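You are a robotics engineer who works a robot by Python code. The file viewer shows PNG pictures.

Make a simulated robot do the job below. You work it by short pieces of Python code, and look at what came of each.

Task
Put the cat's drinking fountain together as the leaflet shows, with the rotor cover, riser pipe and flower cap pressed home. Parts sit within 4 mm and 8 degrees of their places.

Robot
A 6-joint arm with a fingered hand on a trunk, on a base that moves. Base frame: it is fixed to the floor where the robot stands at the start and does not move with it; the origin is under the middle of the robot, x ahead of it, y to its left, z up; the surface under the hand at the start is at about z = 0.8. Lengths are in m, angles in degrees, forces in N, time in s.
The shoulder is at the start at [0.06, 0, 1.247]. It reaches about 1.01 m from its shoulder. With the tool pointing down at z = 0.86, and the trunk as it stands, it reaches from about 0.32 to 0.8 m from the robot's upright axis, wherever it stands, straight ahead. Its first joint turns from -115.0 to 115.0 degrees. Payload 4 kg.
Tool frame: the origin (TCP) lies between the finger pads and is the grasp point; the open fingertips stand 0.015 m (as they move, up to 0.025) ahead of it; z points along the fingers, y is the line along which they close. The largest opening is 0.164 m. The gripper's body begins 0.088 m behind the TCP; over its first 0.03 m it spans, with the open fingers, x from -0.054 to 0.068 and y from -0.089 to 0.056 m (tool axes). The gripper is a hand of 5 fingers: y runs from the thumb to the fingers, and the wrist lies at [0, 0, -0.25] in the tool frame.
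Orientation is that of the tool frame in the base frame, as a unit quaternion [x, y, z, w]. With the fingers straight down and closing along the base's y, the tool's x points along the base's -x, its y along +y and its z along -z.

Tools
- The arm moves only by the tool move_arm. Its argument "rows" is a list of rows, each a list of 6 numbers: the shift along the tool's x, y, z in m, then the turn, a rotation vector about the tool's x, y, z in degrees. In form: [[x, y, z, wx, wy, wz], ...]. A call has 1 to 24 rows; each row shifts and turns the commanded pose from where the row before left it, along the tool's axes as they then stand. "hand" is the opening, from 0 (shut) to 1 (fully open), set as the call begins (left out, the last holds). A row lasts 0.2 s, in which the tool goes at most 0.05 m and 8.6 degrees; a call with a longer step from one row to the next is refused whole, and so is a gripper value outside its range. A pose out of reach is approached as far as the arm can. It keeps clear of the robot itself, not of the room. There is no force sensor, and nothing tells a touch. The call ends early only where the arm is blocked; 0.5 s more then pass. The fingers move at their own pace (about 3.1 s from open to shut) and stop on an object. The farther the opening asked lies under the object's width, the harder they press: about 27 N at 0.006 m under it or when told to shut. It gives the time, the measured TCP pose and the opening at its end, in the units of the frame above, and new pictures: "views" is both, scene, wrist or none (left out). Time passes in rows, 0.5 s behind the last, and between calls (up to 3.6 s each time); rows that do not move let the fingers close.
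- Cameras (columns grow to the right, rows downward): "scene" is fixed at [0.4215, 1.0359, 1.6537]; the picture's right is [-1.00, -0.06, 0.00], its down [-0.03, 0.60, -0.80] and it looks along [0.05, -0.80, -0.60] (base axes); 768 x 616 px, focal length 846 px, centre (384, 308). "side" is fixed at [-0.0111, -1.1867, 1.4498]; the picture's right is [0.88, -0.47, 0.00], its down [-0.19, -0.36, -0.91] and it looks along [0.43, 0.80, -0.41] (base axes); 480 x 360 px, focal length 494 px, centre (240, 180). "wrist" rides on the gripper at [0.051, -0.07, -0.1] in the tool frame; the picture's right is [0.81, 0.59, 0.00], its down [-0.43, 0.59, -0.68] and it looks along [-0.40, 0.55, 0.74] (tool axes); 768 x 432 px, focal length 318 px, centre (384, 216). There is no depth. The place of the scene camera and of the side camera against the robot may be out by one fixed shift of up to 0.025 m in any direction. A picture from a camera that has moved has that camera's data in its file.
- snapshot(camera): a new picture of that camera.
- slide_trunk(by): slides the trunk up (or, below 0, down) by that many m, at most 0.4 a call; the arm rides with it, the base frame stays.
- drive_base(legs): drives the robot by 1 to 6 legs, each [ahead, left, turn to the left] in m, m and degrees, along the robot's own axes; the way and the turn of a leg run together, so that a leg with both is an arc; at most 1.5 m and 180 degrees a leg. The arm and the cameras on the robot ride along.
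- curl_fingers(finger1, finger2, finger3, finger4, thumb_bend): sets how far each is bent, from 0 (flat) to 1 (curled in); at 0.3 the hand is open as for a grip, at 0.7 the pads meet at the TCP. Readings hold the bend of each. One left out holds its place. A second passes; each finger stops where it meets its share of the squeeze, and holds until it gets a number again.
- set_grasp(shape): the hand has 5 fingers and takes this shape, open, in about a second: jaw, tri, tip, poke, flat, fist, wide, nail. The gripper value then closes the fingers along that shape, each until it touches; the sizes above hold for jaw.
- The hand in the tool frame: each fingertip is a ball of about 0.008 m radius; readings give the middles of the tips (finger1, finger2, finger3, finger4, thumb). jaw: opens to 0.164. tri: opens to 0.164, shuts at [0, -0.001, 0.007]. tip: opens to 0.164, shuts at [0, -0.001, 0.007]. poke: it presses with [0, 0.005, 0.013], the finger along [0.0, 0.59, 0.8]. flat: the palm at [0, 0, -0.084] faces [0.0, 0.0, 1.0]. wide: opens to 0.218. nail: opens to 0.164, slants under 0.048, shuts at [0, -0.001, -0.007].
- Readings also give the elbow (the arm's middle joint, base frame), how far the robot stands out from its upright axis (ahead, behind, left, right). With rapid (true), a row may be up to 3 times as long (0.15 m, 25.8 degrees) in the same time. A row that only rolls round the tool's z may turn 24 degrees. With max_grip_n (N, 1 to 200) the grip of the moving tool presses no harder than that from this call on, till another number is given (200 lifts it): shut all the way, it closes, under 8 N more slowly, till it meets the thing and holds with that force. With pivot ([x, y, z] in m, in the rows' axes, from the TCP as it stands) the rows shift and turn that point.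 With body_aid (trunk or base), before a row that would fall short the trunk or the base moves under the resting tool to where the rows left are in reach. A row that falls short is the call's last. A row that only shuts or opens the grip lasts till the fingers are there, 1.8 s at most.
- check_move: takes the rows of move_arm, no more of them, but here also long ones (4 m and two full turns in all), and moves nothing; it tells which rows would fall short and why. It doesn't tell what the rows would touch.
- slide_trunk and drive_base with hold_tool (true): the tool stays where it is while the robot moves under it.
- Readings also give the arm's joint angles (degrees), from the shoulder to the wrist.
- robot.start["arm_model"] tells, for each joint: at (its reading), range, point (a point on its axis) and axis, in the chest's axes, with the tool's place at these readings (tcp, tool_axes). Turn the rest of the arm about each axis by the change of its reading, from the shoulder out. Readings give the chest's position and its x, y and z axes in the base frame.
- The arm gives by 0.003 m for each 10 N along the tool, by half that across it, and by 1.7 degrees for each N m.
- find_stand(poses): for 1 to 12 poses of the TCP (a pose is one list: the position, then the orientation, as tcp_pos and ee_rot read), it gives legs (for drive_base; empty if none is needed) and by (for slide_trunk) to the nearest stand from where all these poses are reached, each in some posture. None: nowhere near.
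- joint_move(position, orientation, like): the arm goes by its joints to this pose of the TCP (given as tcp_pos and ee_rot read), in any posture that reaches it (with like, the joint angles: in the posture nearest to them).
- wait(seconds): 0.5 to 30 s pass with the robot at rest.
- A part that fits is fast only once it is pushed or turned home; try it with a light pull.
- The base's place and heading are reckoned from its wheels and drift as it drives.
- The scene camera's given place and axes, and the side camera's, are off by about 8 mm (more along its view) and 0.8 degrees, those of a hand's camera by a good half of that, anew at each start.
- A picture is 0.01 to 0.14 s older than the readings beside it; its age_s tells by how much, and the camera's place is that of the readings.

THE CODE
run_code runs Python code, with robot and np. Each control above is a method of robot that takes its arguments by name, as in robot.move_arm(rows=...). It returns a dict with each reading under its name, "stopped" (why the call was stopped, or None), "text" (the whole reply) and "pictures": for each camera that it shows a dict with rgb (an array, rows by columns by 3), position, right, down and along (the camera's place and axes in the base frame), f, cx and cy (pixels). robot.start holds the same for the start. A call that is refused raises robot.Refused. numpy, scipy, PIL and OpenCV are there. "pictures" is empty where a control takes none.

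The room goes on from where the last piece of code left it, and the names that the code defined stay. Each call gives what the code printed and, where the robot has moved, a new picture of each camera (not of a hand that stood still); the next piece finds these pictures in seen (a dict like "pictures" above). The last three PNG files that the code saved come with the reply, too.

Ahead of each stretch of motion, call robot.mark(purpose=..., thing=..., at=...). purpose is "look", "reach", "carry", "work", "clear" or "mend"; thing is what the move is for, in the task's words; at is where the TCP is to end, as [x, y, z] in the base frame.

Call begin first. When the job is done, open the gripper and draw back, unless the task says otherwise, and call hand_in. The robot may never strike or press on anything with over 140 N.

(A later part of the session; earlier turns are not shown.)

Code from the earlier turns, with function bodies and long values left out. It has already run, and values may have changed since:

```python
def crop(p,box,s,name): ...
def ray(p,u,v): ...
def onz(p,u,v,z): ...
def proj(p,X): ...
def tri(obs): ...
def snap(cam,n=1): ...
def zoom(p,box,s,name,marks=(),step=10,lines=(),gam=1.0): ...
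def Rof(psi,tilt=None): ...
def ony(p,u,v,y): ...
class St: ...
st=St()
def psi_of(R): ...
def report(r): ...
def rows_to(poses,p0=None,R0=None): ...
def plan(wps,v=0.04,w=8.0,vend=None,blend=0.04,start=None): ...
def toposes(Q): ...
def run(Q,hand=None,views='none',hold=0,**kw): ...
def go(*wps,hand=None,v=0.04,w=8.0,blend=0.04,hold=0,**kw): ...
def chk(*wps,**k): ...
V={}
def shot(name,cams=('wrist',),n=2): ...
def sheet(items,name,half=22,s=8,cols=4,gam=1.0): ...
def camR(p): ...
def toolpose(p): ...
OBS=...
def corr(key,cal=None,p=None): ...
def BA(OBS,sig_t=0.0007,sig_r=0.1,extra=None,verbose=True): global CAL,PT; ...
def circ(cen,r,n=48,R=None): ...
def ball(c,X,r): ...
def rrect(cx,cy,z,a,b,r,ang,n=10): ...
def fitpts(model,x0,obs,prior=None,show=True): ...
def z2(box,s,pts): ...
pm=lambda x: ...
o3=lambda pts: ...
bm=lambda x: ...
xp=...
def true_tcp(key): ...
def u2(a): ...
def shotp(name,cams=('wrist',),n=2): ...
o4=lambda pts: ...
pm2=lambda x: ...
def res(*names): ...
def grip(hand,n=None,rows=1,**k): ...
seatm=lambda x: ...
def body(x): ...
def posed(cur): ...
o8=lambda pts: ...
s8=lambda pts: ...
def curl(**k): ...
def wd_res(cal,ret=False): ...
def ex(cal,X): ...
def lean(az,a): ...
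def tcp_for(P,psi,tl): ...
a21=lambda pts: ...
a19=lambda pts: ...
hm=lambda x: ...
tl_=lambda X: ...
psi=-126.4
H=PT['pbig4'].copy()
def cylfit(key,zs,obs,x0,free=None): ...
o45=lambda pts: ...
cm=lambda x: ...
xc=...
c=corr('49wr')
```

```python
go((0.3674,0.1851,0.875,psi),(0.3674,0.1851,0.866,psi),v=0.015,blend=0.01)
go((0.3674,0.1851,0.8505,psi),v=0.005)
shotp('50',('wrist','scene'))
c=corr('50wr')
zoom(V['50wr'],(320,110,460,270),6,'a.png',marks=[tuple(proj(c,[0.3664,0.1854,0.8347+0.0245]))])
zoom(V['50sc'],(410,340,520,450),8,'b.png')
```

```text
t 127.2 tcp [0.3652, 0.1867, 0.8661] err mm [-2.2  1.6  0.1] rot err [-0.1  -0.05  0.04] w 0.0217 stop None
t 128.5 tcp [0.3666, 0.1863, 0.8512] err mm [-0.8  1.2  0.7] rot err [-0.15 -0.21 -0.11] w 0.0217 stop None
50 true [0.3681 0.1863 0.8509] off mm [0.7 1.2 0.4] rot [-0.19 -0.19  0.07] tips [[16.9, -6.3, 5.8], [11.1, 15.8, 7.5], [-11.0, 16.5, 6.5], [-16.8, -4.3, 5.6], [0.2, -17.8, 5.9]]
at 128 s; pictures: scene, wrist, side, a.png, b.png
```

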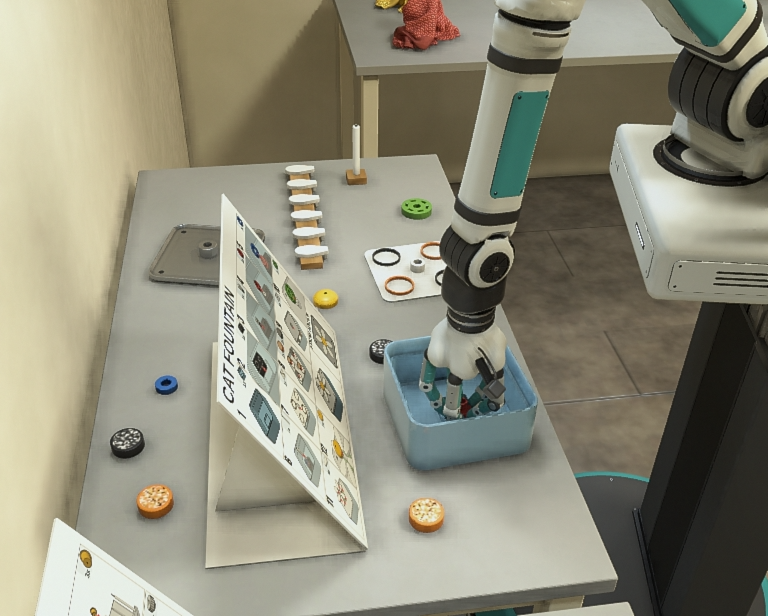

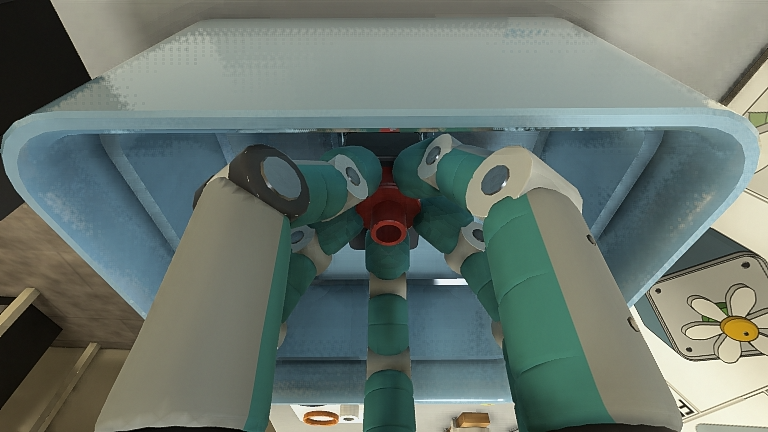

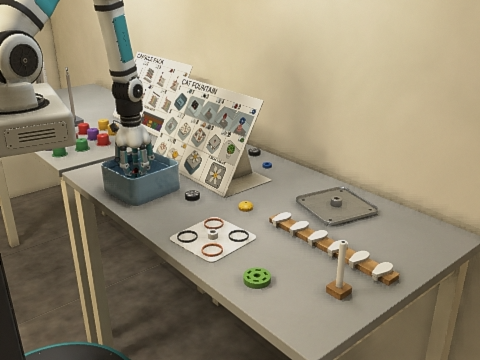

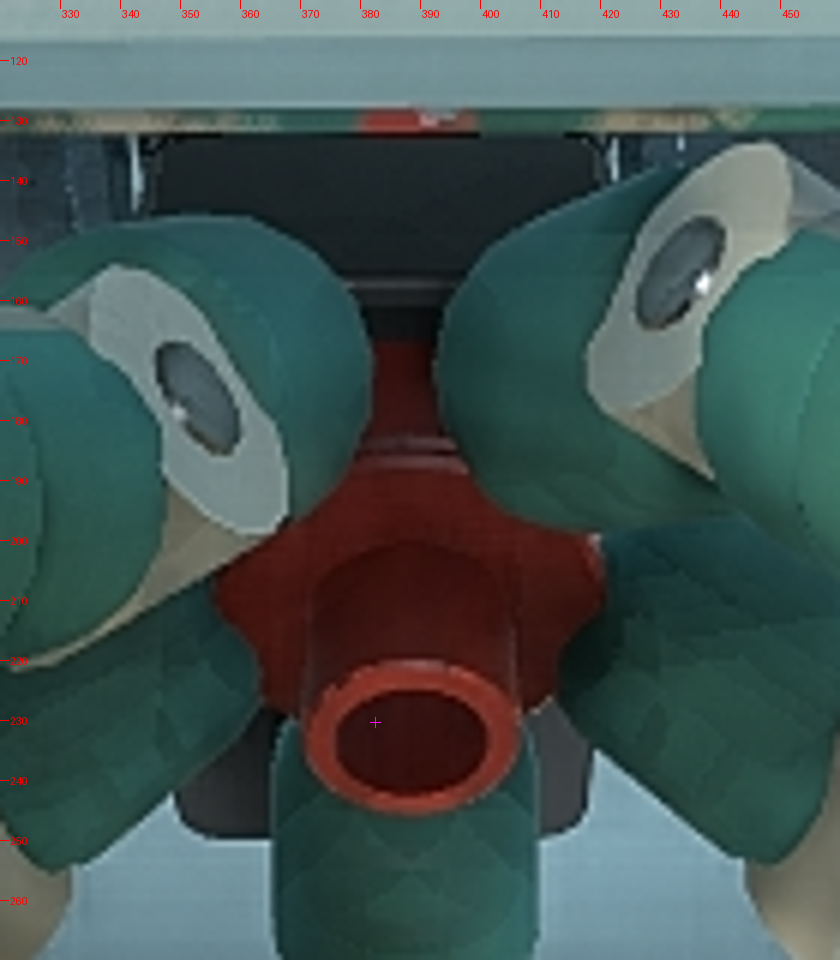

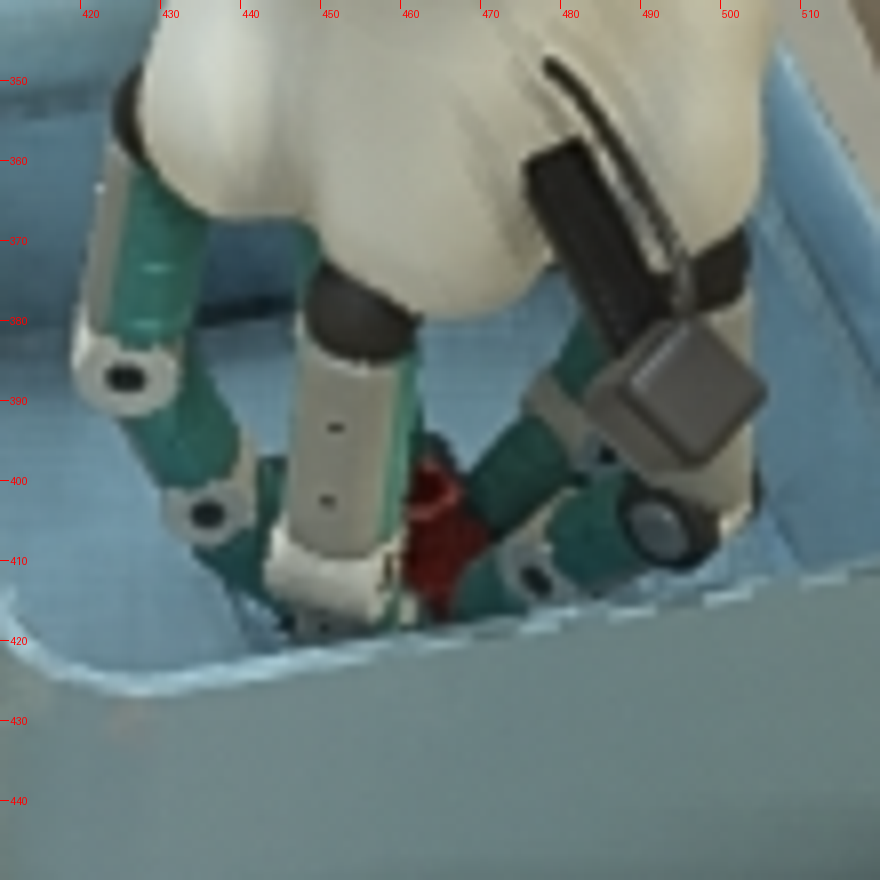

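```python
e1=u2(17.6);e2=u2(107.6)
def loc(X): return np.round(np.array([(X[:2]-H[:2])@e1,(X[:2]-H[:2])@e2])*1000,1)
c=corr('49wr')
print('49 pump L,R',loc(onz(c,354.8,120,0.8337)),loc(onz(c,421,120,0.8337)),'near',loc(onz(c,388,108,0.8342)),'imp',loc(onz(c,388.8,146.3,0.8467)),'T',loc(c['T']))
c=corr('50wr')
print('50 pump L,R',loc(onz(c,349,243,0.8337)),loc(onz(c,418.5,243,0.8337)),'near',loc(onz(c,388,158,0.8342)),'far',loc(onz(c,360,249.7,0.8342)),'T',loc(c['T']))
print('cover',loc(onz(c,388.6,232.8,c['T'][2]-0.0153+0.0245)),loc(onz(c,387.5,166.6,c['T'][2]-0.0153)))
print(xp)
```

```text
49 pump L,R [-18.7   7.5] [17.2  7.3] near [-0.7 14.4] imp [-0.4 -1.1] T [-1.7 -0.4]
50 pump L,R [-18.1 -36.6] [ 18.2 -36.9] near [ 2.  15.4] far [-12.6 -41.4] T [ 1.6 -0.9]
cover [ 2.  -1.7] [ 1.8 12.1]
[  0.3027   0.3171   0.8316   0.0292   0.0179 116.8015   0.808 ]
at 128 s; pictures: none, as the robot has not moved
```

```python
d=-0.0016*e1+0.0011*e2
p=st.p.copy()
go((p[0]+d[0],p[1]+d[1],p[2],psi),(p[0]+d[0],p[1]+d[1],0.849,psi),v=0.002,blend=0.0005)
shotp('51',('wrist','scene'))
c=corr('51wr')
zoom(V['51wr'],(320,110,460,270),6,'a.png',marks=[tuple(proj(c,[0.3664,0.1854,0.8347+0.0245]))])
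zoom(V['51sc'],(410,340,520,450),8,'b.png')
```

```text
t 129.4 tcp [0.3647, 0.1859, 0.8506] err mm [-0.8  0.2  1.6] rot err [-0.31 -0.16  0.15] w 0.0218 stop None
51 true [0.3641 0.1868 0.851 ] off mm [-1.5  1.1  2. ] rot [-0.16 -0.11  0.11] tips [[16.3, -5.2, 5.7], [11.1, 15.8, 7.5], [-11.0, 16.5, 6.5], [-16.8, -4.3, 5.6], [0.2, -17.8, 5.9]]
at 129 s; pictures: scene, wrist, side, a.png, b.png
```

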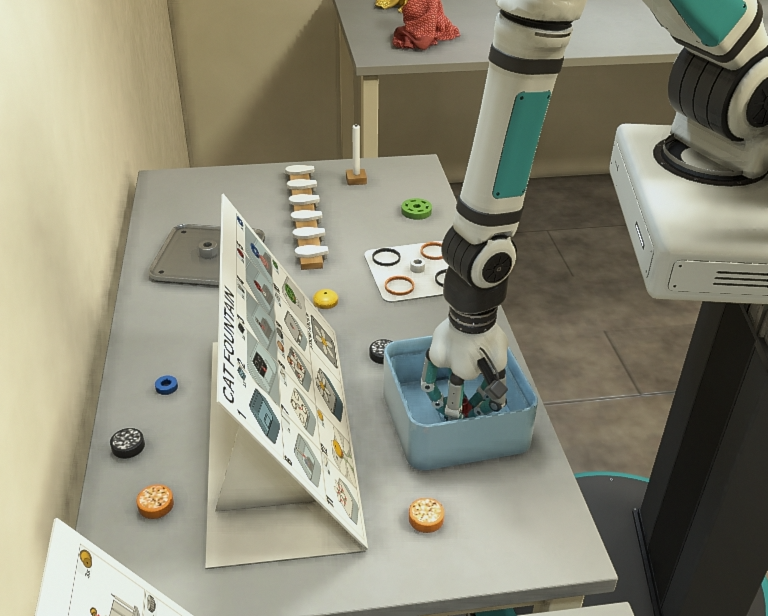

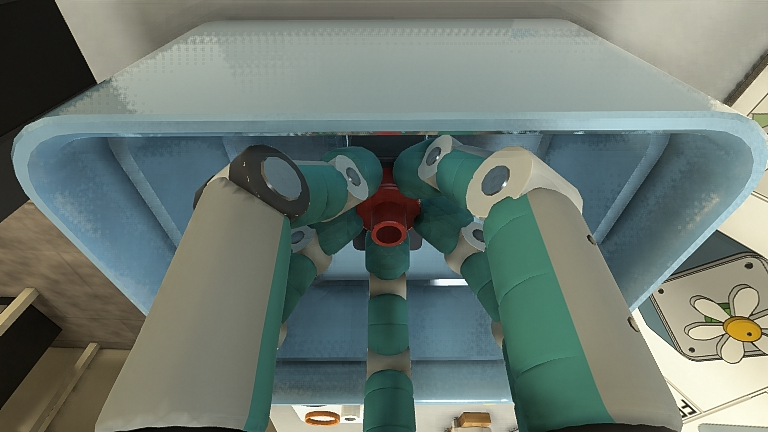

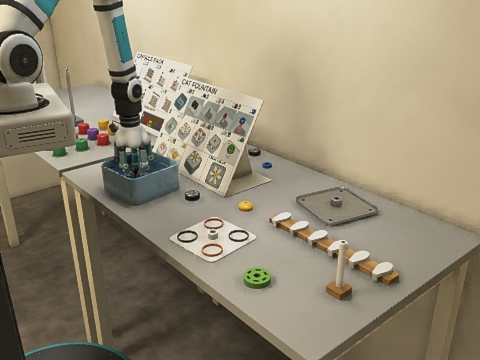

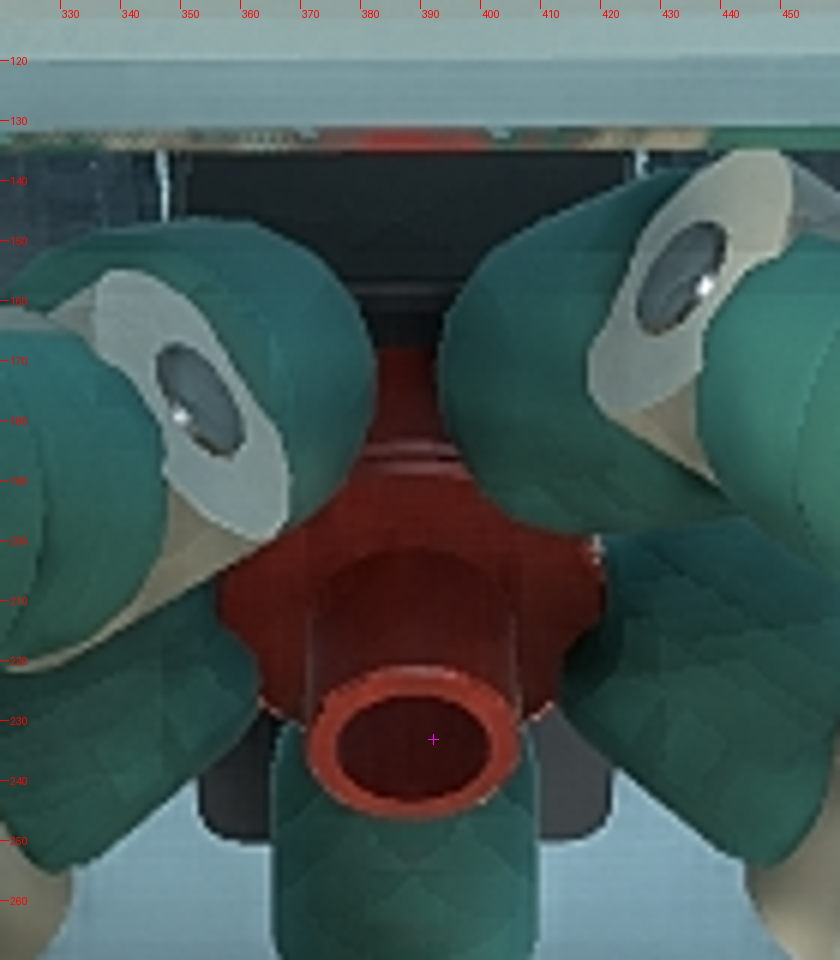

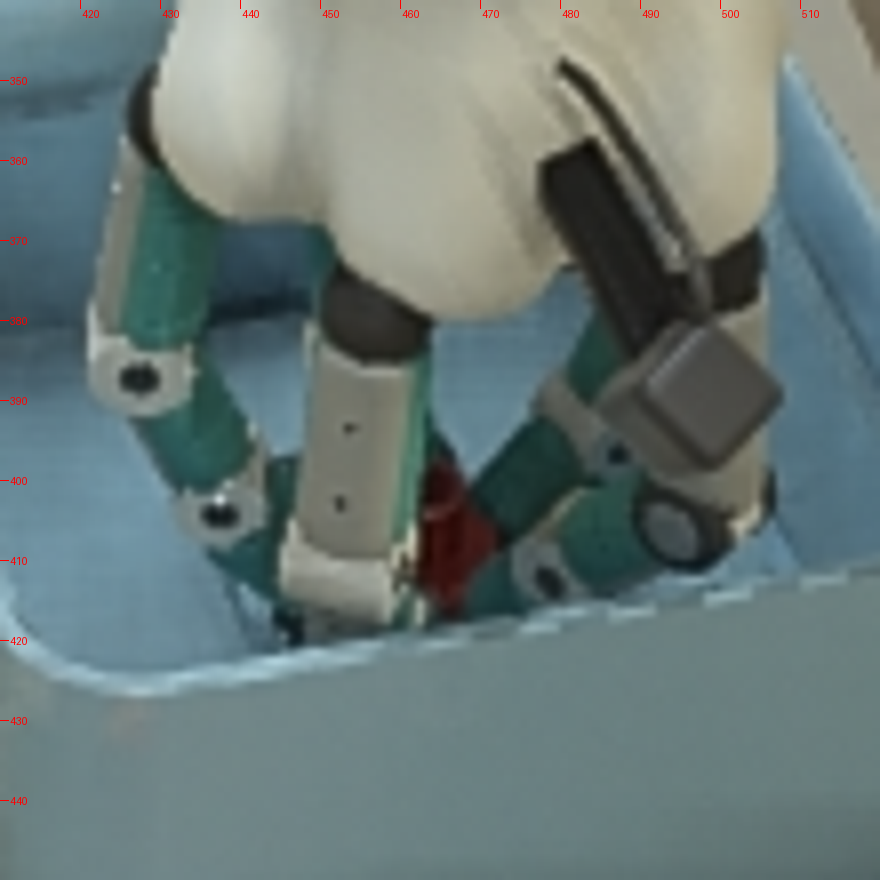

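```python
robot.mark(purpose='work',thing='rotor cover',at=[0.3655,0.1857,0.848])
p=st.p.copy()
go((p[0],p[1],0.8425,psi),v=0.002,hand=0.0,max_grip_n=25,hold=1)
shotp('52',('wrist','scene'))
c=corr('52wr')
zoom(V['52wr'],(320,110,460,270),6,'a.png',marks=[tuple(proj(c,[0.3664,0.1854,0.8347+0.0245]))])
zoom(V['52sc'],(410,340,520,450),8,'b.png')
```

```text
t 130.7 tcp [0.3635, 0.1863, 0.8487] err mm [-2.   0.6  6.2] rot err [-0.31 -0.41  0.04] w 0.0229 stop None
52 true [0.3654 0.1861 0.8483] off mm [-0.1  0.4  5.8] rot [-0.22 -0.32  0.05] tips [[17.2, -5.5, 5.2], [10.9, 15.5, 6.3], [-12.3, 14.1, 6.6], [-16.2, -4.9, 6.1], [0.1, -17.1, 4.7]]
at 131 s; pictures: scene, wrist, side, a.png, b.png
```

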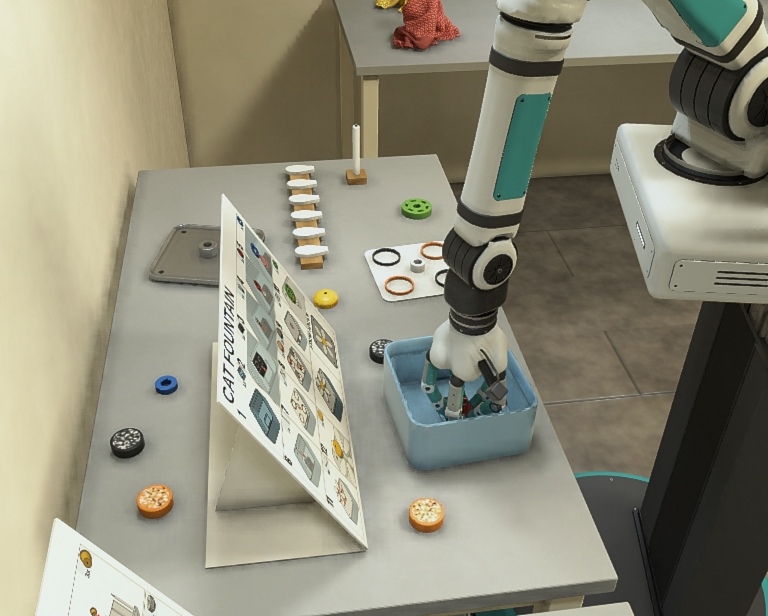

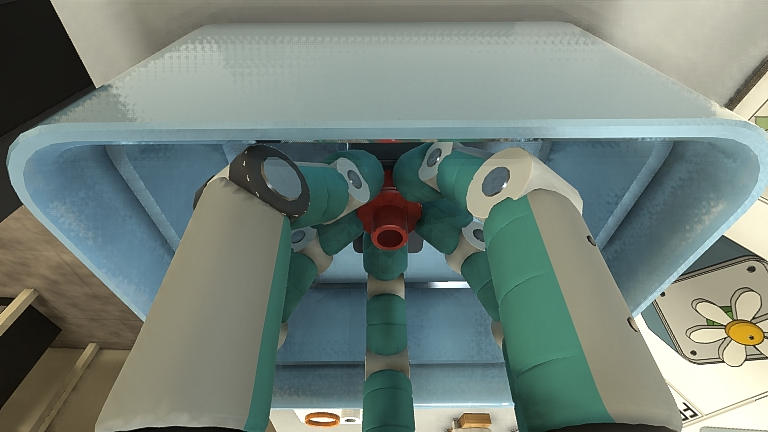

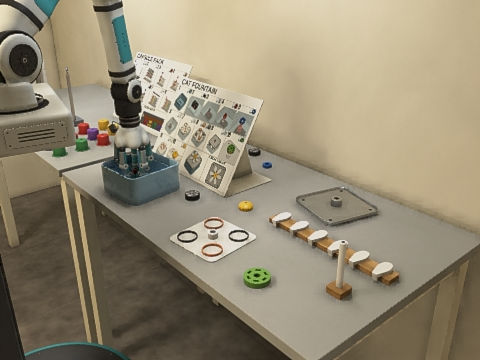

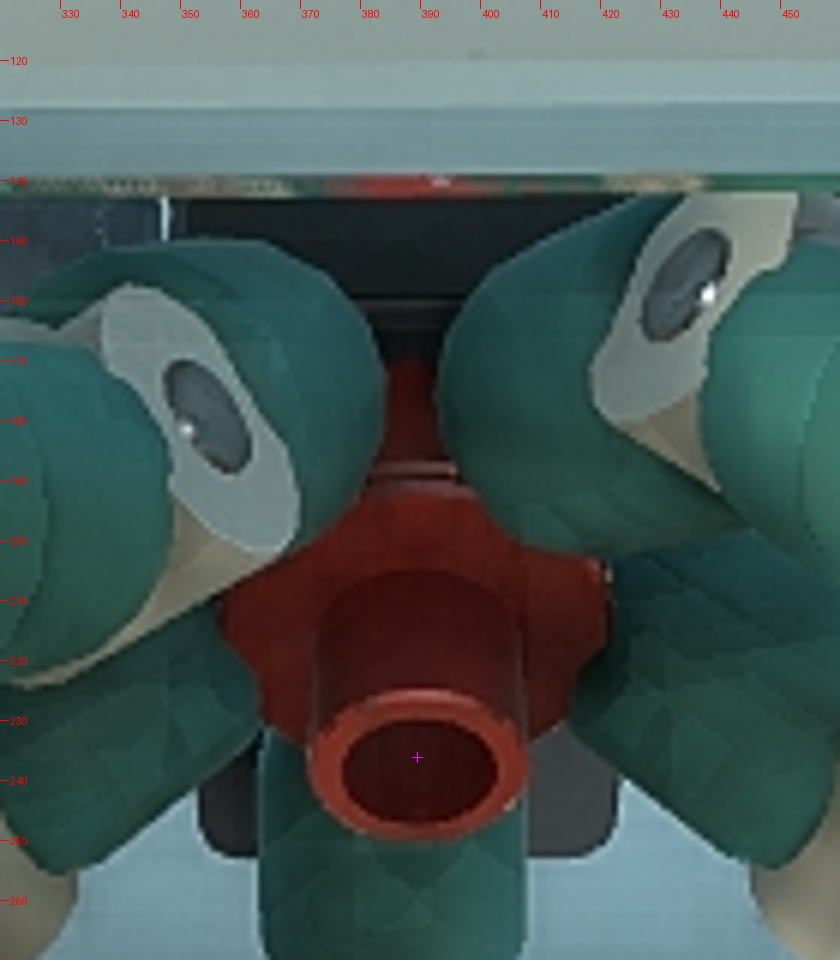

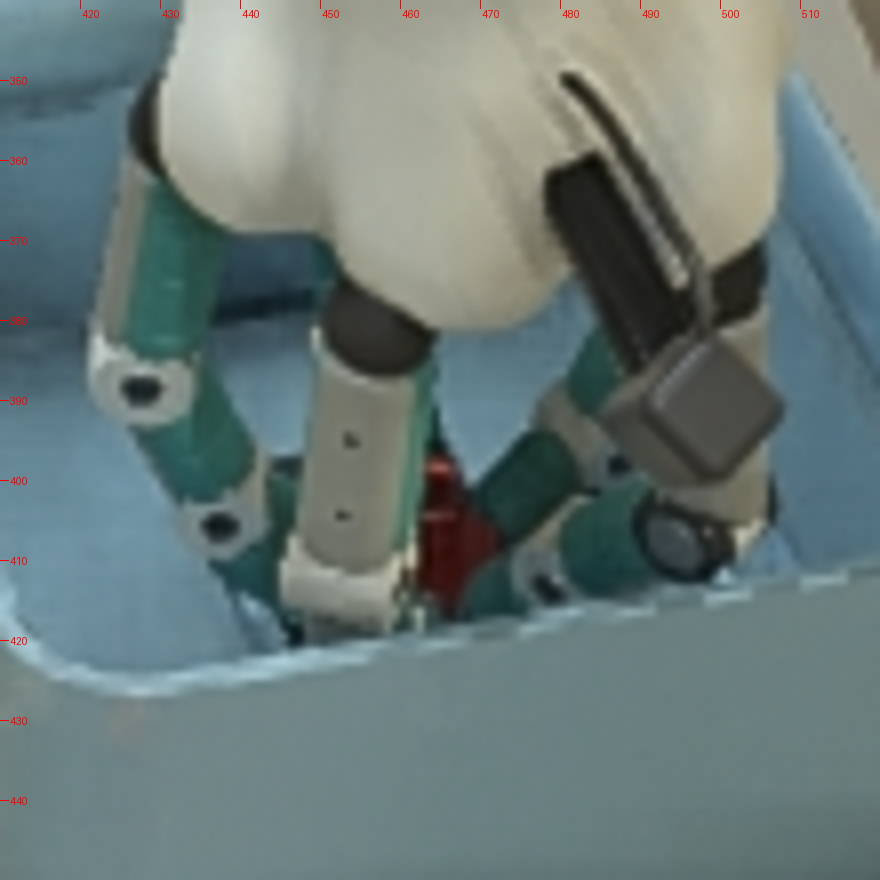

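```python
p=st.p.copy()
go((p[0],p[1],0.850,psi),v=0.005)
grip(0.2,10)
go((p[0],p[1],0.863,psi),v=0.01)
shotp('53',('wrist','scene'))
c=corr('53wr')
zoom(V['53wr'],(320,110,460,270),6,'a.png',marks=[tuple(proj(c,[0.3664,0.1854,0.8347+0.0245]))],gam=0.7)
zoom(V['53sc'],(430,370,500,440),12,'b.png',gam=0.7)
```

```text
t 131.6 tcp [0.3633, 0.185, 0.8501] err mm [-2.2 -0.7  0.1] rot err [-0.15 -0.21  0.15] w 0.0231 stop None
t 133.1 tcp [0.3633, 0.1862, 0.8498] err mm [-2.2  0.5 -0.2] rot err [-0.2  -0.1   0.04] w 0.0327 stop None
tips [[20.9, -7.3, 6.4], [13.5, 20.4, 6.6], [-14.6, 18.8, 6.0], [-22.2, -7.9, 6.3], [0.2, -23.8, 5.3]] [0.63, 0.62, 0.62, 0.63, 0.62]
t 134.0 tcp [0.364, 0.1866, 0.862] err mm [-1.5  0.9 -1. ] rot err [-0.2  -0.1   0.04] w 0.0334 stop None
53 true [0.3645 0.1869 0.8637] off mm [-1.1  1.3  0.7] rot [-0.19 -0.05  0.12] tips [[22.9, -7.9, 5.6], [13.5, 20.4, 6.6], [-14.1, 20.1, 6.4], [-22.4, -6.9, 6.0], [0.2, -23.8, 5.3]]
at 134 s; pictures: scene, wrist, side, a.png, b.png
```

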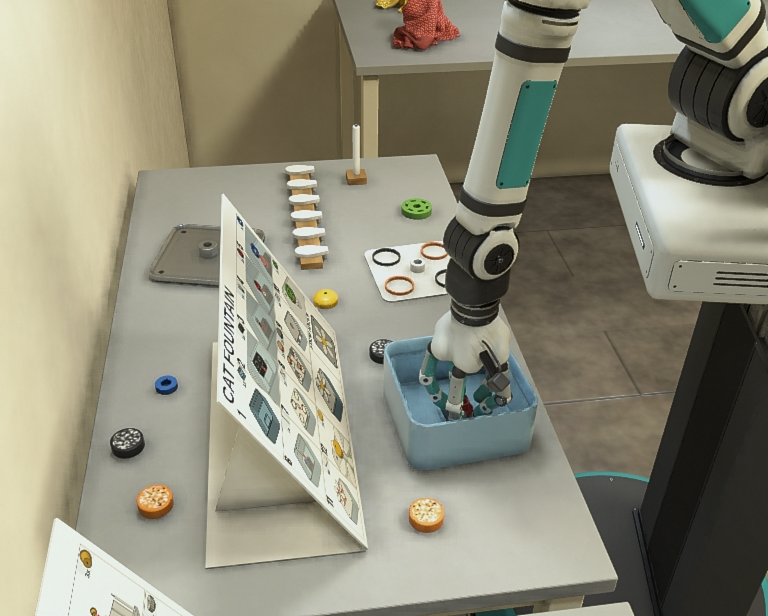

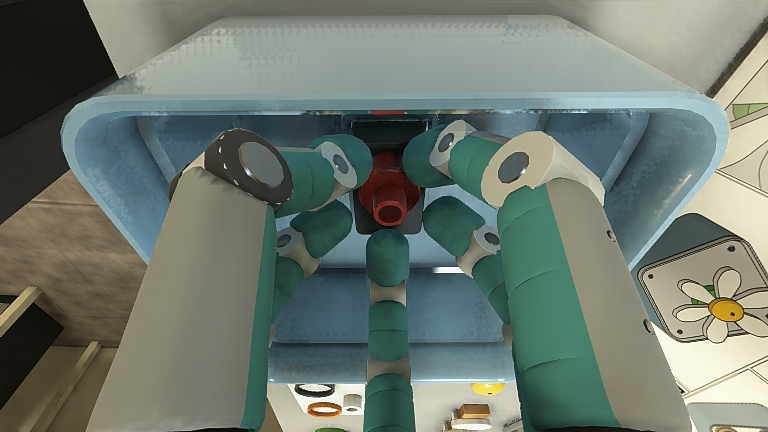

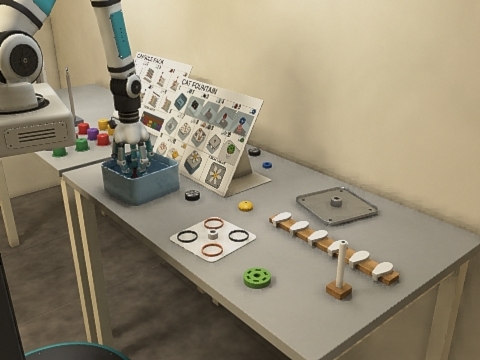

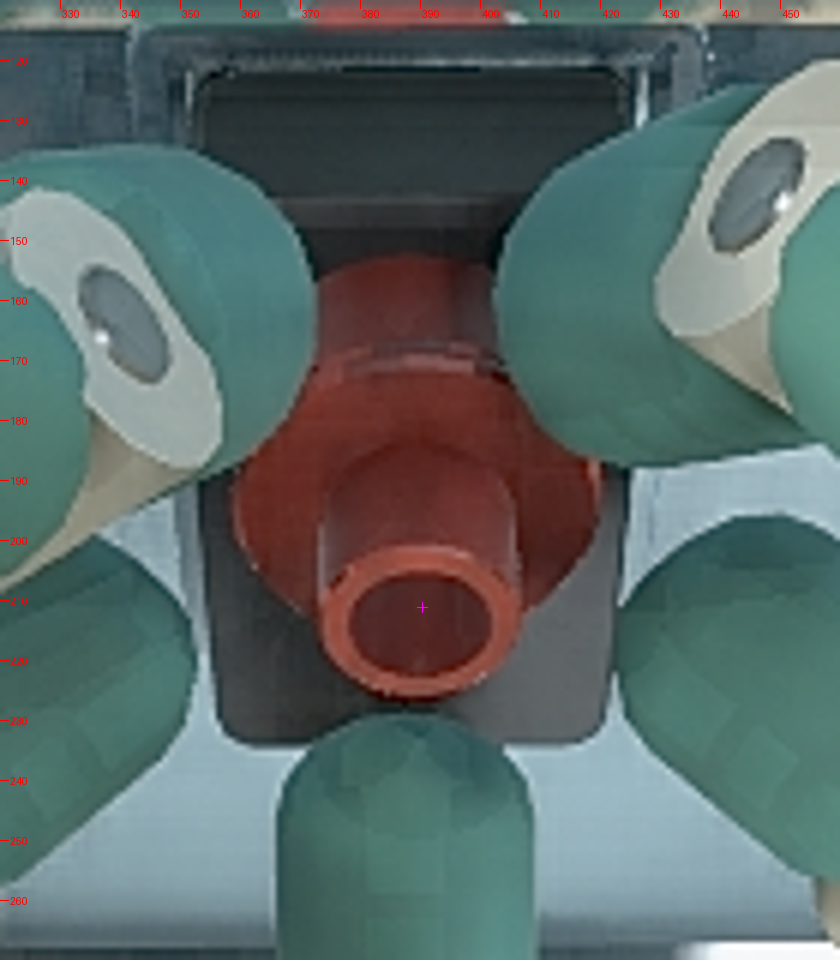

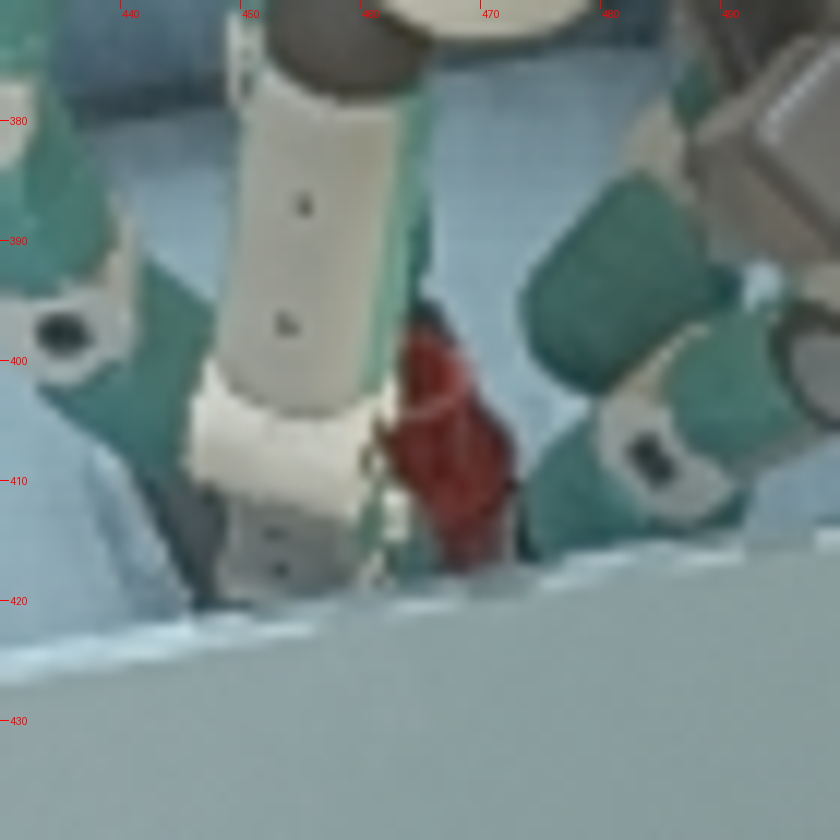

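```python
print([o for o in OBS if 'pbig' in str(o[0]) or 'psm' in str(o[0])] if isinstance(OBS,list) else {k:v for k,v in OBS.items() if 'pbig' in k or 'psm' in k})
print(list(V.keys()))
```

```text
{'pbig': [('3wr', 349.6, 141.0), ('sc', 509.3, 489.7)], 'psm': [('3wr', 386.9, 114.4), ('sc', 520.4, 505.9)], 'pbig2': [('4bwr', 349.9, 303.5), ('5wr', 410.0, 194.9), ('sc', 539.7, 463.0)], 'psm2': [('4bwr', 313.9, 280.5), ('5wr', 378.0, 159.4), ('sc', 551.3, 477.9)], 'pbig3': [('8wr', 416.4, 241.9), ('sc', 464.3, 398.7)], 'psm3': [('8wr', 380.0, 204.2), ('sc', 457.7, 385.0)], 'pbig4': [('10wr', 415.2, 142.9), ('sc', 461.9, 415.6)], 'psm4': [('10wr', 385.5, 113.8), ('sc', 455.8, 401.8)]}
['0wr', '0sc', '0si', '1wr', '1sc', '1si', '2wr', '2sc', '2si', 'sc', 'si', '3wr', '3sc', '3si', '4wr', '4sc', '4bwr', '4bsc', '4bsi', '5wr', '5sc', '6wr', '7wr', '8wr', '8sc', '9wr', '9sc', '10wr', '10sc', '11wr', '11sc', '11si', '12wr', '13wr', '14wr', '15wr', '16wr', '17wr', '18wr', '18sc', '18bsc', '18bsi', '19wr', '19sc', '19si', '20wr', '20sc', '20si', '21wr', '21sc', '21si', '22wr', '22sc', '23wr', '23sc', '24wr', '24sc', '25wr', '25sc', '25si', '26wr', '27wr', '27si', '28wr', '28sc', '28si', '29wr', '29sc', '29si', '30wr', '30sc', '31wr', '31sc', '32wr', '32sc', '32si', '33wr', '33sc', '33si', '34wr', '34si', '35wr', '35si', '36wr', '36sc', '36si', '37wr', '38wr', '39wr', '39si', '40wr', '40sc', '40bwr', '40bsi', '40bsc', '41wr', '41si', '42wr', '42si', '43wr', '44wr', '44sc', '45wr', '45sc', '45si', '46wr', '47wr', '47sc', '48wr', '48si', '49wr', '49sc', '50wr', '50sc', '51wr', '51sc', '52wr', '52sc', '53wr', '53sc']
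at 134 s; pictures: none, as the robot has not moved
```

```python
sheet([('10wr',402,130),('41wr',388,150),('45wr',388,175),('49wr',388,140)],'a.png',half=55,s=5,cols=2,gam=0.6)
print(PT['pbig4'],PT['psm4'],PT['pbig3'],PT['psm3'])
```

```text
[0.3664 0.1867 0.8347] [0.3749 0.1599 0.8347] [0.3659 0.1859 0.8652] [0.374  0.1591 0.8657]
at 134 s; pictures: a.png
```

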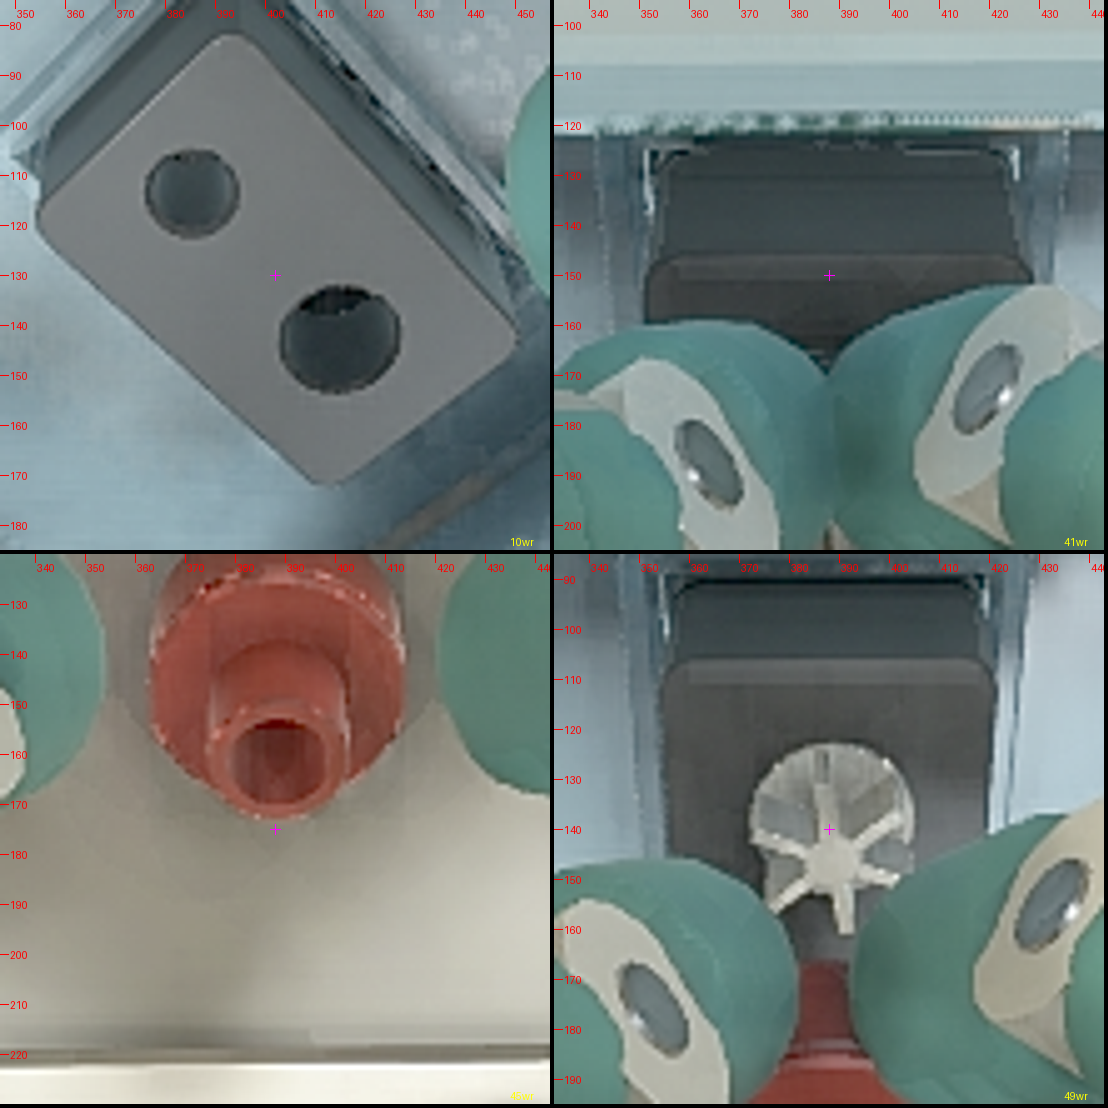

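```python
c=corr('10wr')
for nm,uv in dict(big=(415.2,142.9),small=(385.5,113.8),near1=(420,168.3),near2=(445,150),far1=(365,105.5),far2=(385,86),s1=(375,141),s2=(425,112)).items(): print(nm,loc(onz(c,*uv,0.8347)))
c=corr('49wr')
print('49 near',loc(onz(c,388,105.6,0.8347)))
for z in (0.8347,0.8367,0.8387): print(z,'disc near',loc(onz(c,388,122.8,z)),'L',loc(onz(c,372.2,138,z)),'R',loc(onz(c,405.2,138,z)))
for z in (0.8427,0.8447,0.8467): print(z,'top',loc(onz(c,388.8,146.3,z)))
c=corr('53wr')
print('53 near',loc(onz(c,388,143,0.8347)),'far',loc(onz(c,365,234,0.8347)),'L',loc(onz(c,355,215,0.8347)),'R',loc(onz(c,422,215,0.8347)))
for dz in (0,0.001,0.002,0.003): print(dz,'cov bottom',loc(onz(c,388,152.4,0.8347+dz)),'stub',loc(onz(c,390,213.7,0.8347+dz+0.0244)))
```

```text
big [-0.   0.1]
small [  0.1 -28.2]
near1 [10.6 17.8]
near2 [-11.   18.1]
far1 [  5.4 -40.7]
far2 [-11.5 -40.7]
s1 [ 18.1 -19.4]
s2 [-18.2 -12.2]
49 near [-0.7 15.9]
0.8347 disc near [-0.7  6.2] L [-9.5 -2.9] R [ 9. -3.]
0.8367 disc near [-0.7  7.2] L [-9.5 -1.8] R [ 8.9 -1.9]
0.8387 disc near [-0.7  8.3] L [-9.4 -0.7] R [ 8.7 -0.8]
0.8427 top [-0.3 -3.5]
0.8447 top [-0.3 -2.3]
0.8467 top [-0.4 -1.1]
53 near [-1.2 16.9] far [-13.8 -40.5] L [-18.5 -26. ] R [ 17.  -26.2]
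0 cov bottom [-1.2 12.1] stub [-0.5 -2.7]
0.001 cov bottom [-1.2 12.7] stub [-0.6 -1.8]
0.002 cov bottom [-1.2 13.4] stub [-0.6 -0.8]
0.003 cov bottom [-1.2 14. ] stub [-0.6  0.1]
at 134 s; pictures: none, as the robot has not moved
```

```python
p=st.p.copy();d=0.0006*e1
go((p[0]+d[0],p[1]+d[1],0.863,psi),hand=0.0,max_grip_n=20)
r=grip(0.0,20)
shot('54')
p=st.p.copy()
go((p[0],p[1],0.849,psi),v=0.003,hold=1)
shotp('55',('wrist','scene'))
sheet([('54wr',388,190),('55wr',388,190)],'a.png',half=70,s=5,cols=2,gam=0.7)
```

```text
t 135.8 tcp [0.3638, 0.1857, 0.8639] err mm [-2.3 -0.1  0.9] rot err [-0.31 -0.16  0.15] w 0.0087 stop None
t 136.1 tcp [0.364, 0.1857, 0.8639] err mm [-2.1 -0.1  0.9] rot err [-0.36 -0.31  0.15] w 0.0092 stop None
tips [[12.9, -4.3, 7.4], [7.6, 11.1, 6.9], [-8.9, 11.0, 8.0], [-13.1, -6.3, 7.8], [0.4, -10.4, 5.6]] [0.67, 0.67, 0.66, 0.66, 0.67]
t 137.8 tcp [0.3653, 0.1866, 0.8627] err mm [-0.8  0.8 13.7] rot err [-0.61 -0.31  0.04] w 0.0095 stop None
55 true [0.3653 0.1868 0.8636] off mm [-0.9  0.9 14.6] rot [-0.49 -0.22  0.19] tips [[12.6, -4.4, 7.1], [7.8, 8.8, 6.4], [-9.6, 12.1, 7.5], [-13.1, -6.3, 7.8], [0.4, -10.4, 5.6]]
at 138 s; pictures: scene, wrist, side, a.png
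```

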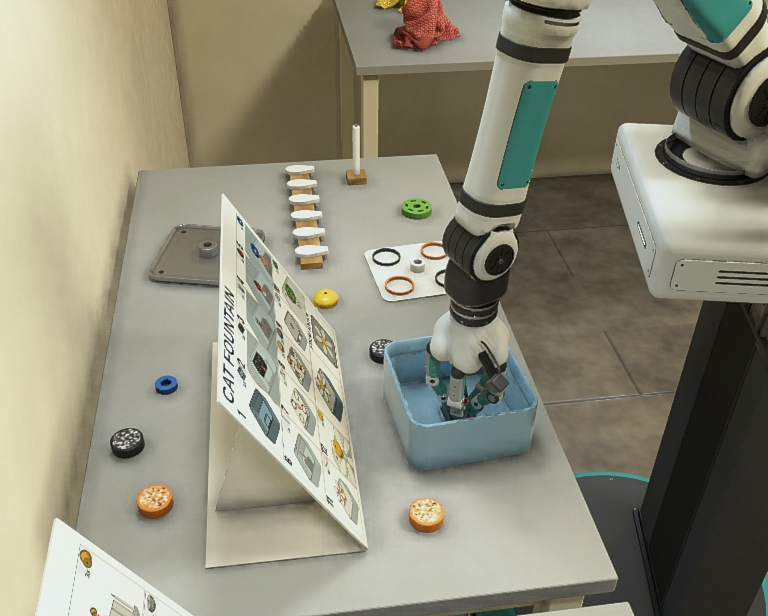

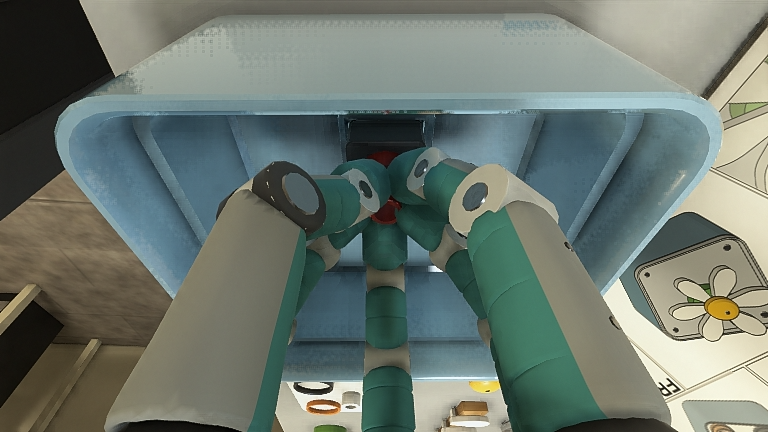

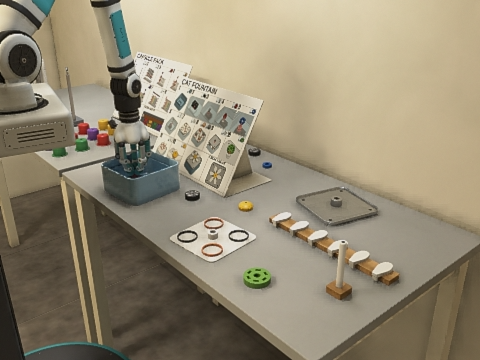

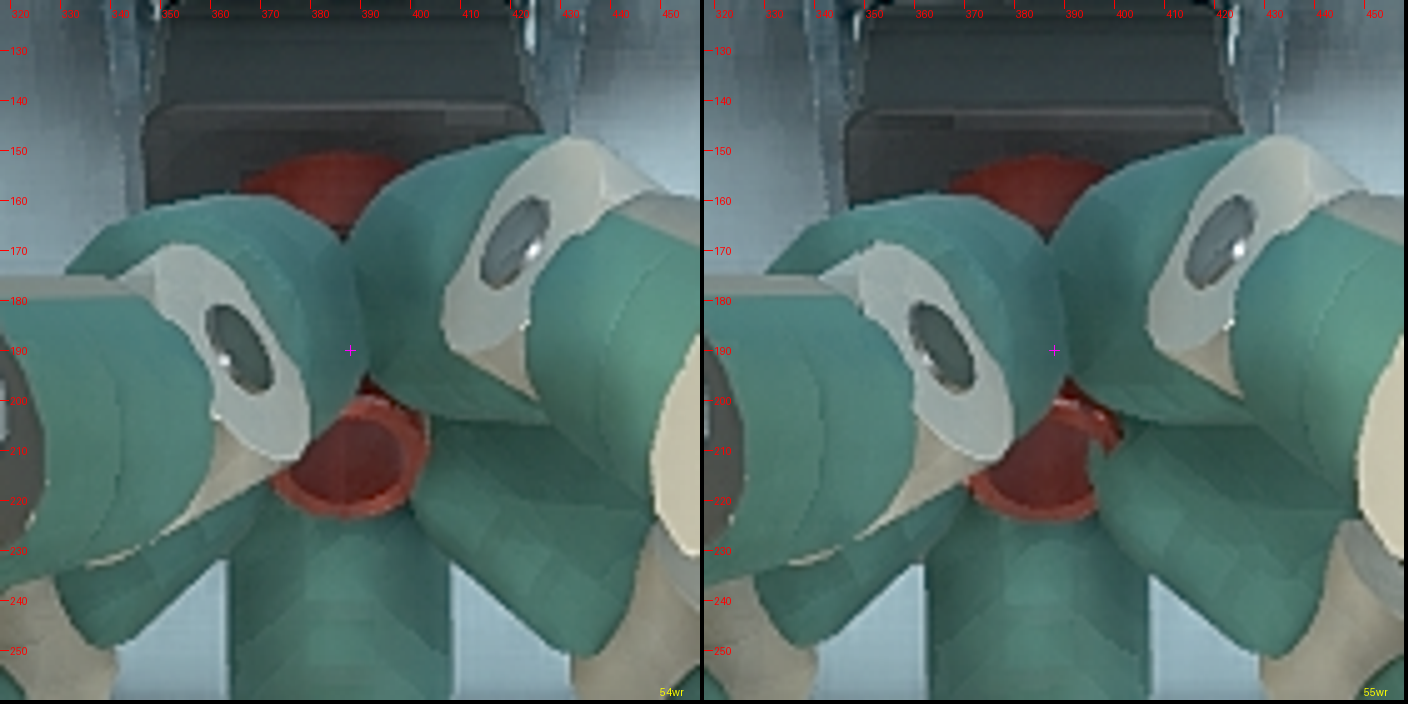

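```python
p=st.p.copy()
go((p[0],p[1],0.863,psi),v=0.008,max_grip_n=6)
shot('56')
go((p[0],p[1],0.8665,psi),v=0.003)
shotp('57',('wrist','scene'))
sheet([('56wr',388,170),('57wr',388,170)],'a.png',half=70,s=5,cols=2,gam=0.7)
```

```text
t 139.1 tcp [0.3654, 0.1865, 0.8637] err mm [-0.7  0.7  0.7] rot err [-0.51 -0.    0.04] w 0.0093 stop None
t 140.0 tcp [0.3641, 0.1871, 0.8668] err mm [-2.   1.3  0.3] rot err [-0.2  -0.1   0.15] w 0.0085 stop None
57 true [0.3654 0.1882 0.8666] off mm [-0.8  2.4  0.1] rot [-0.19 -0.22  0.05] tips [[12.2, -3.8, 8.0], [7.1, 10.2, 6.6], [-9.6, 12.1, 7.5], [-12.6, -6.4, 7.9], [0.3, -12.6, 5.9]]
at 140 s; pictures: scene, wrist, side, a.png
```

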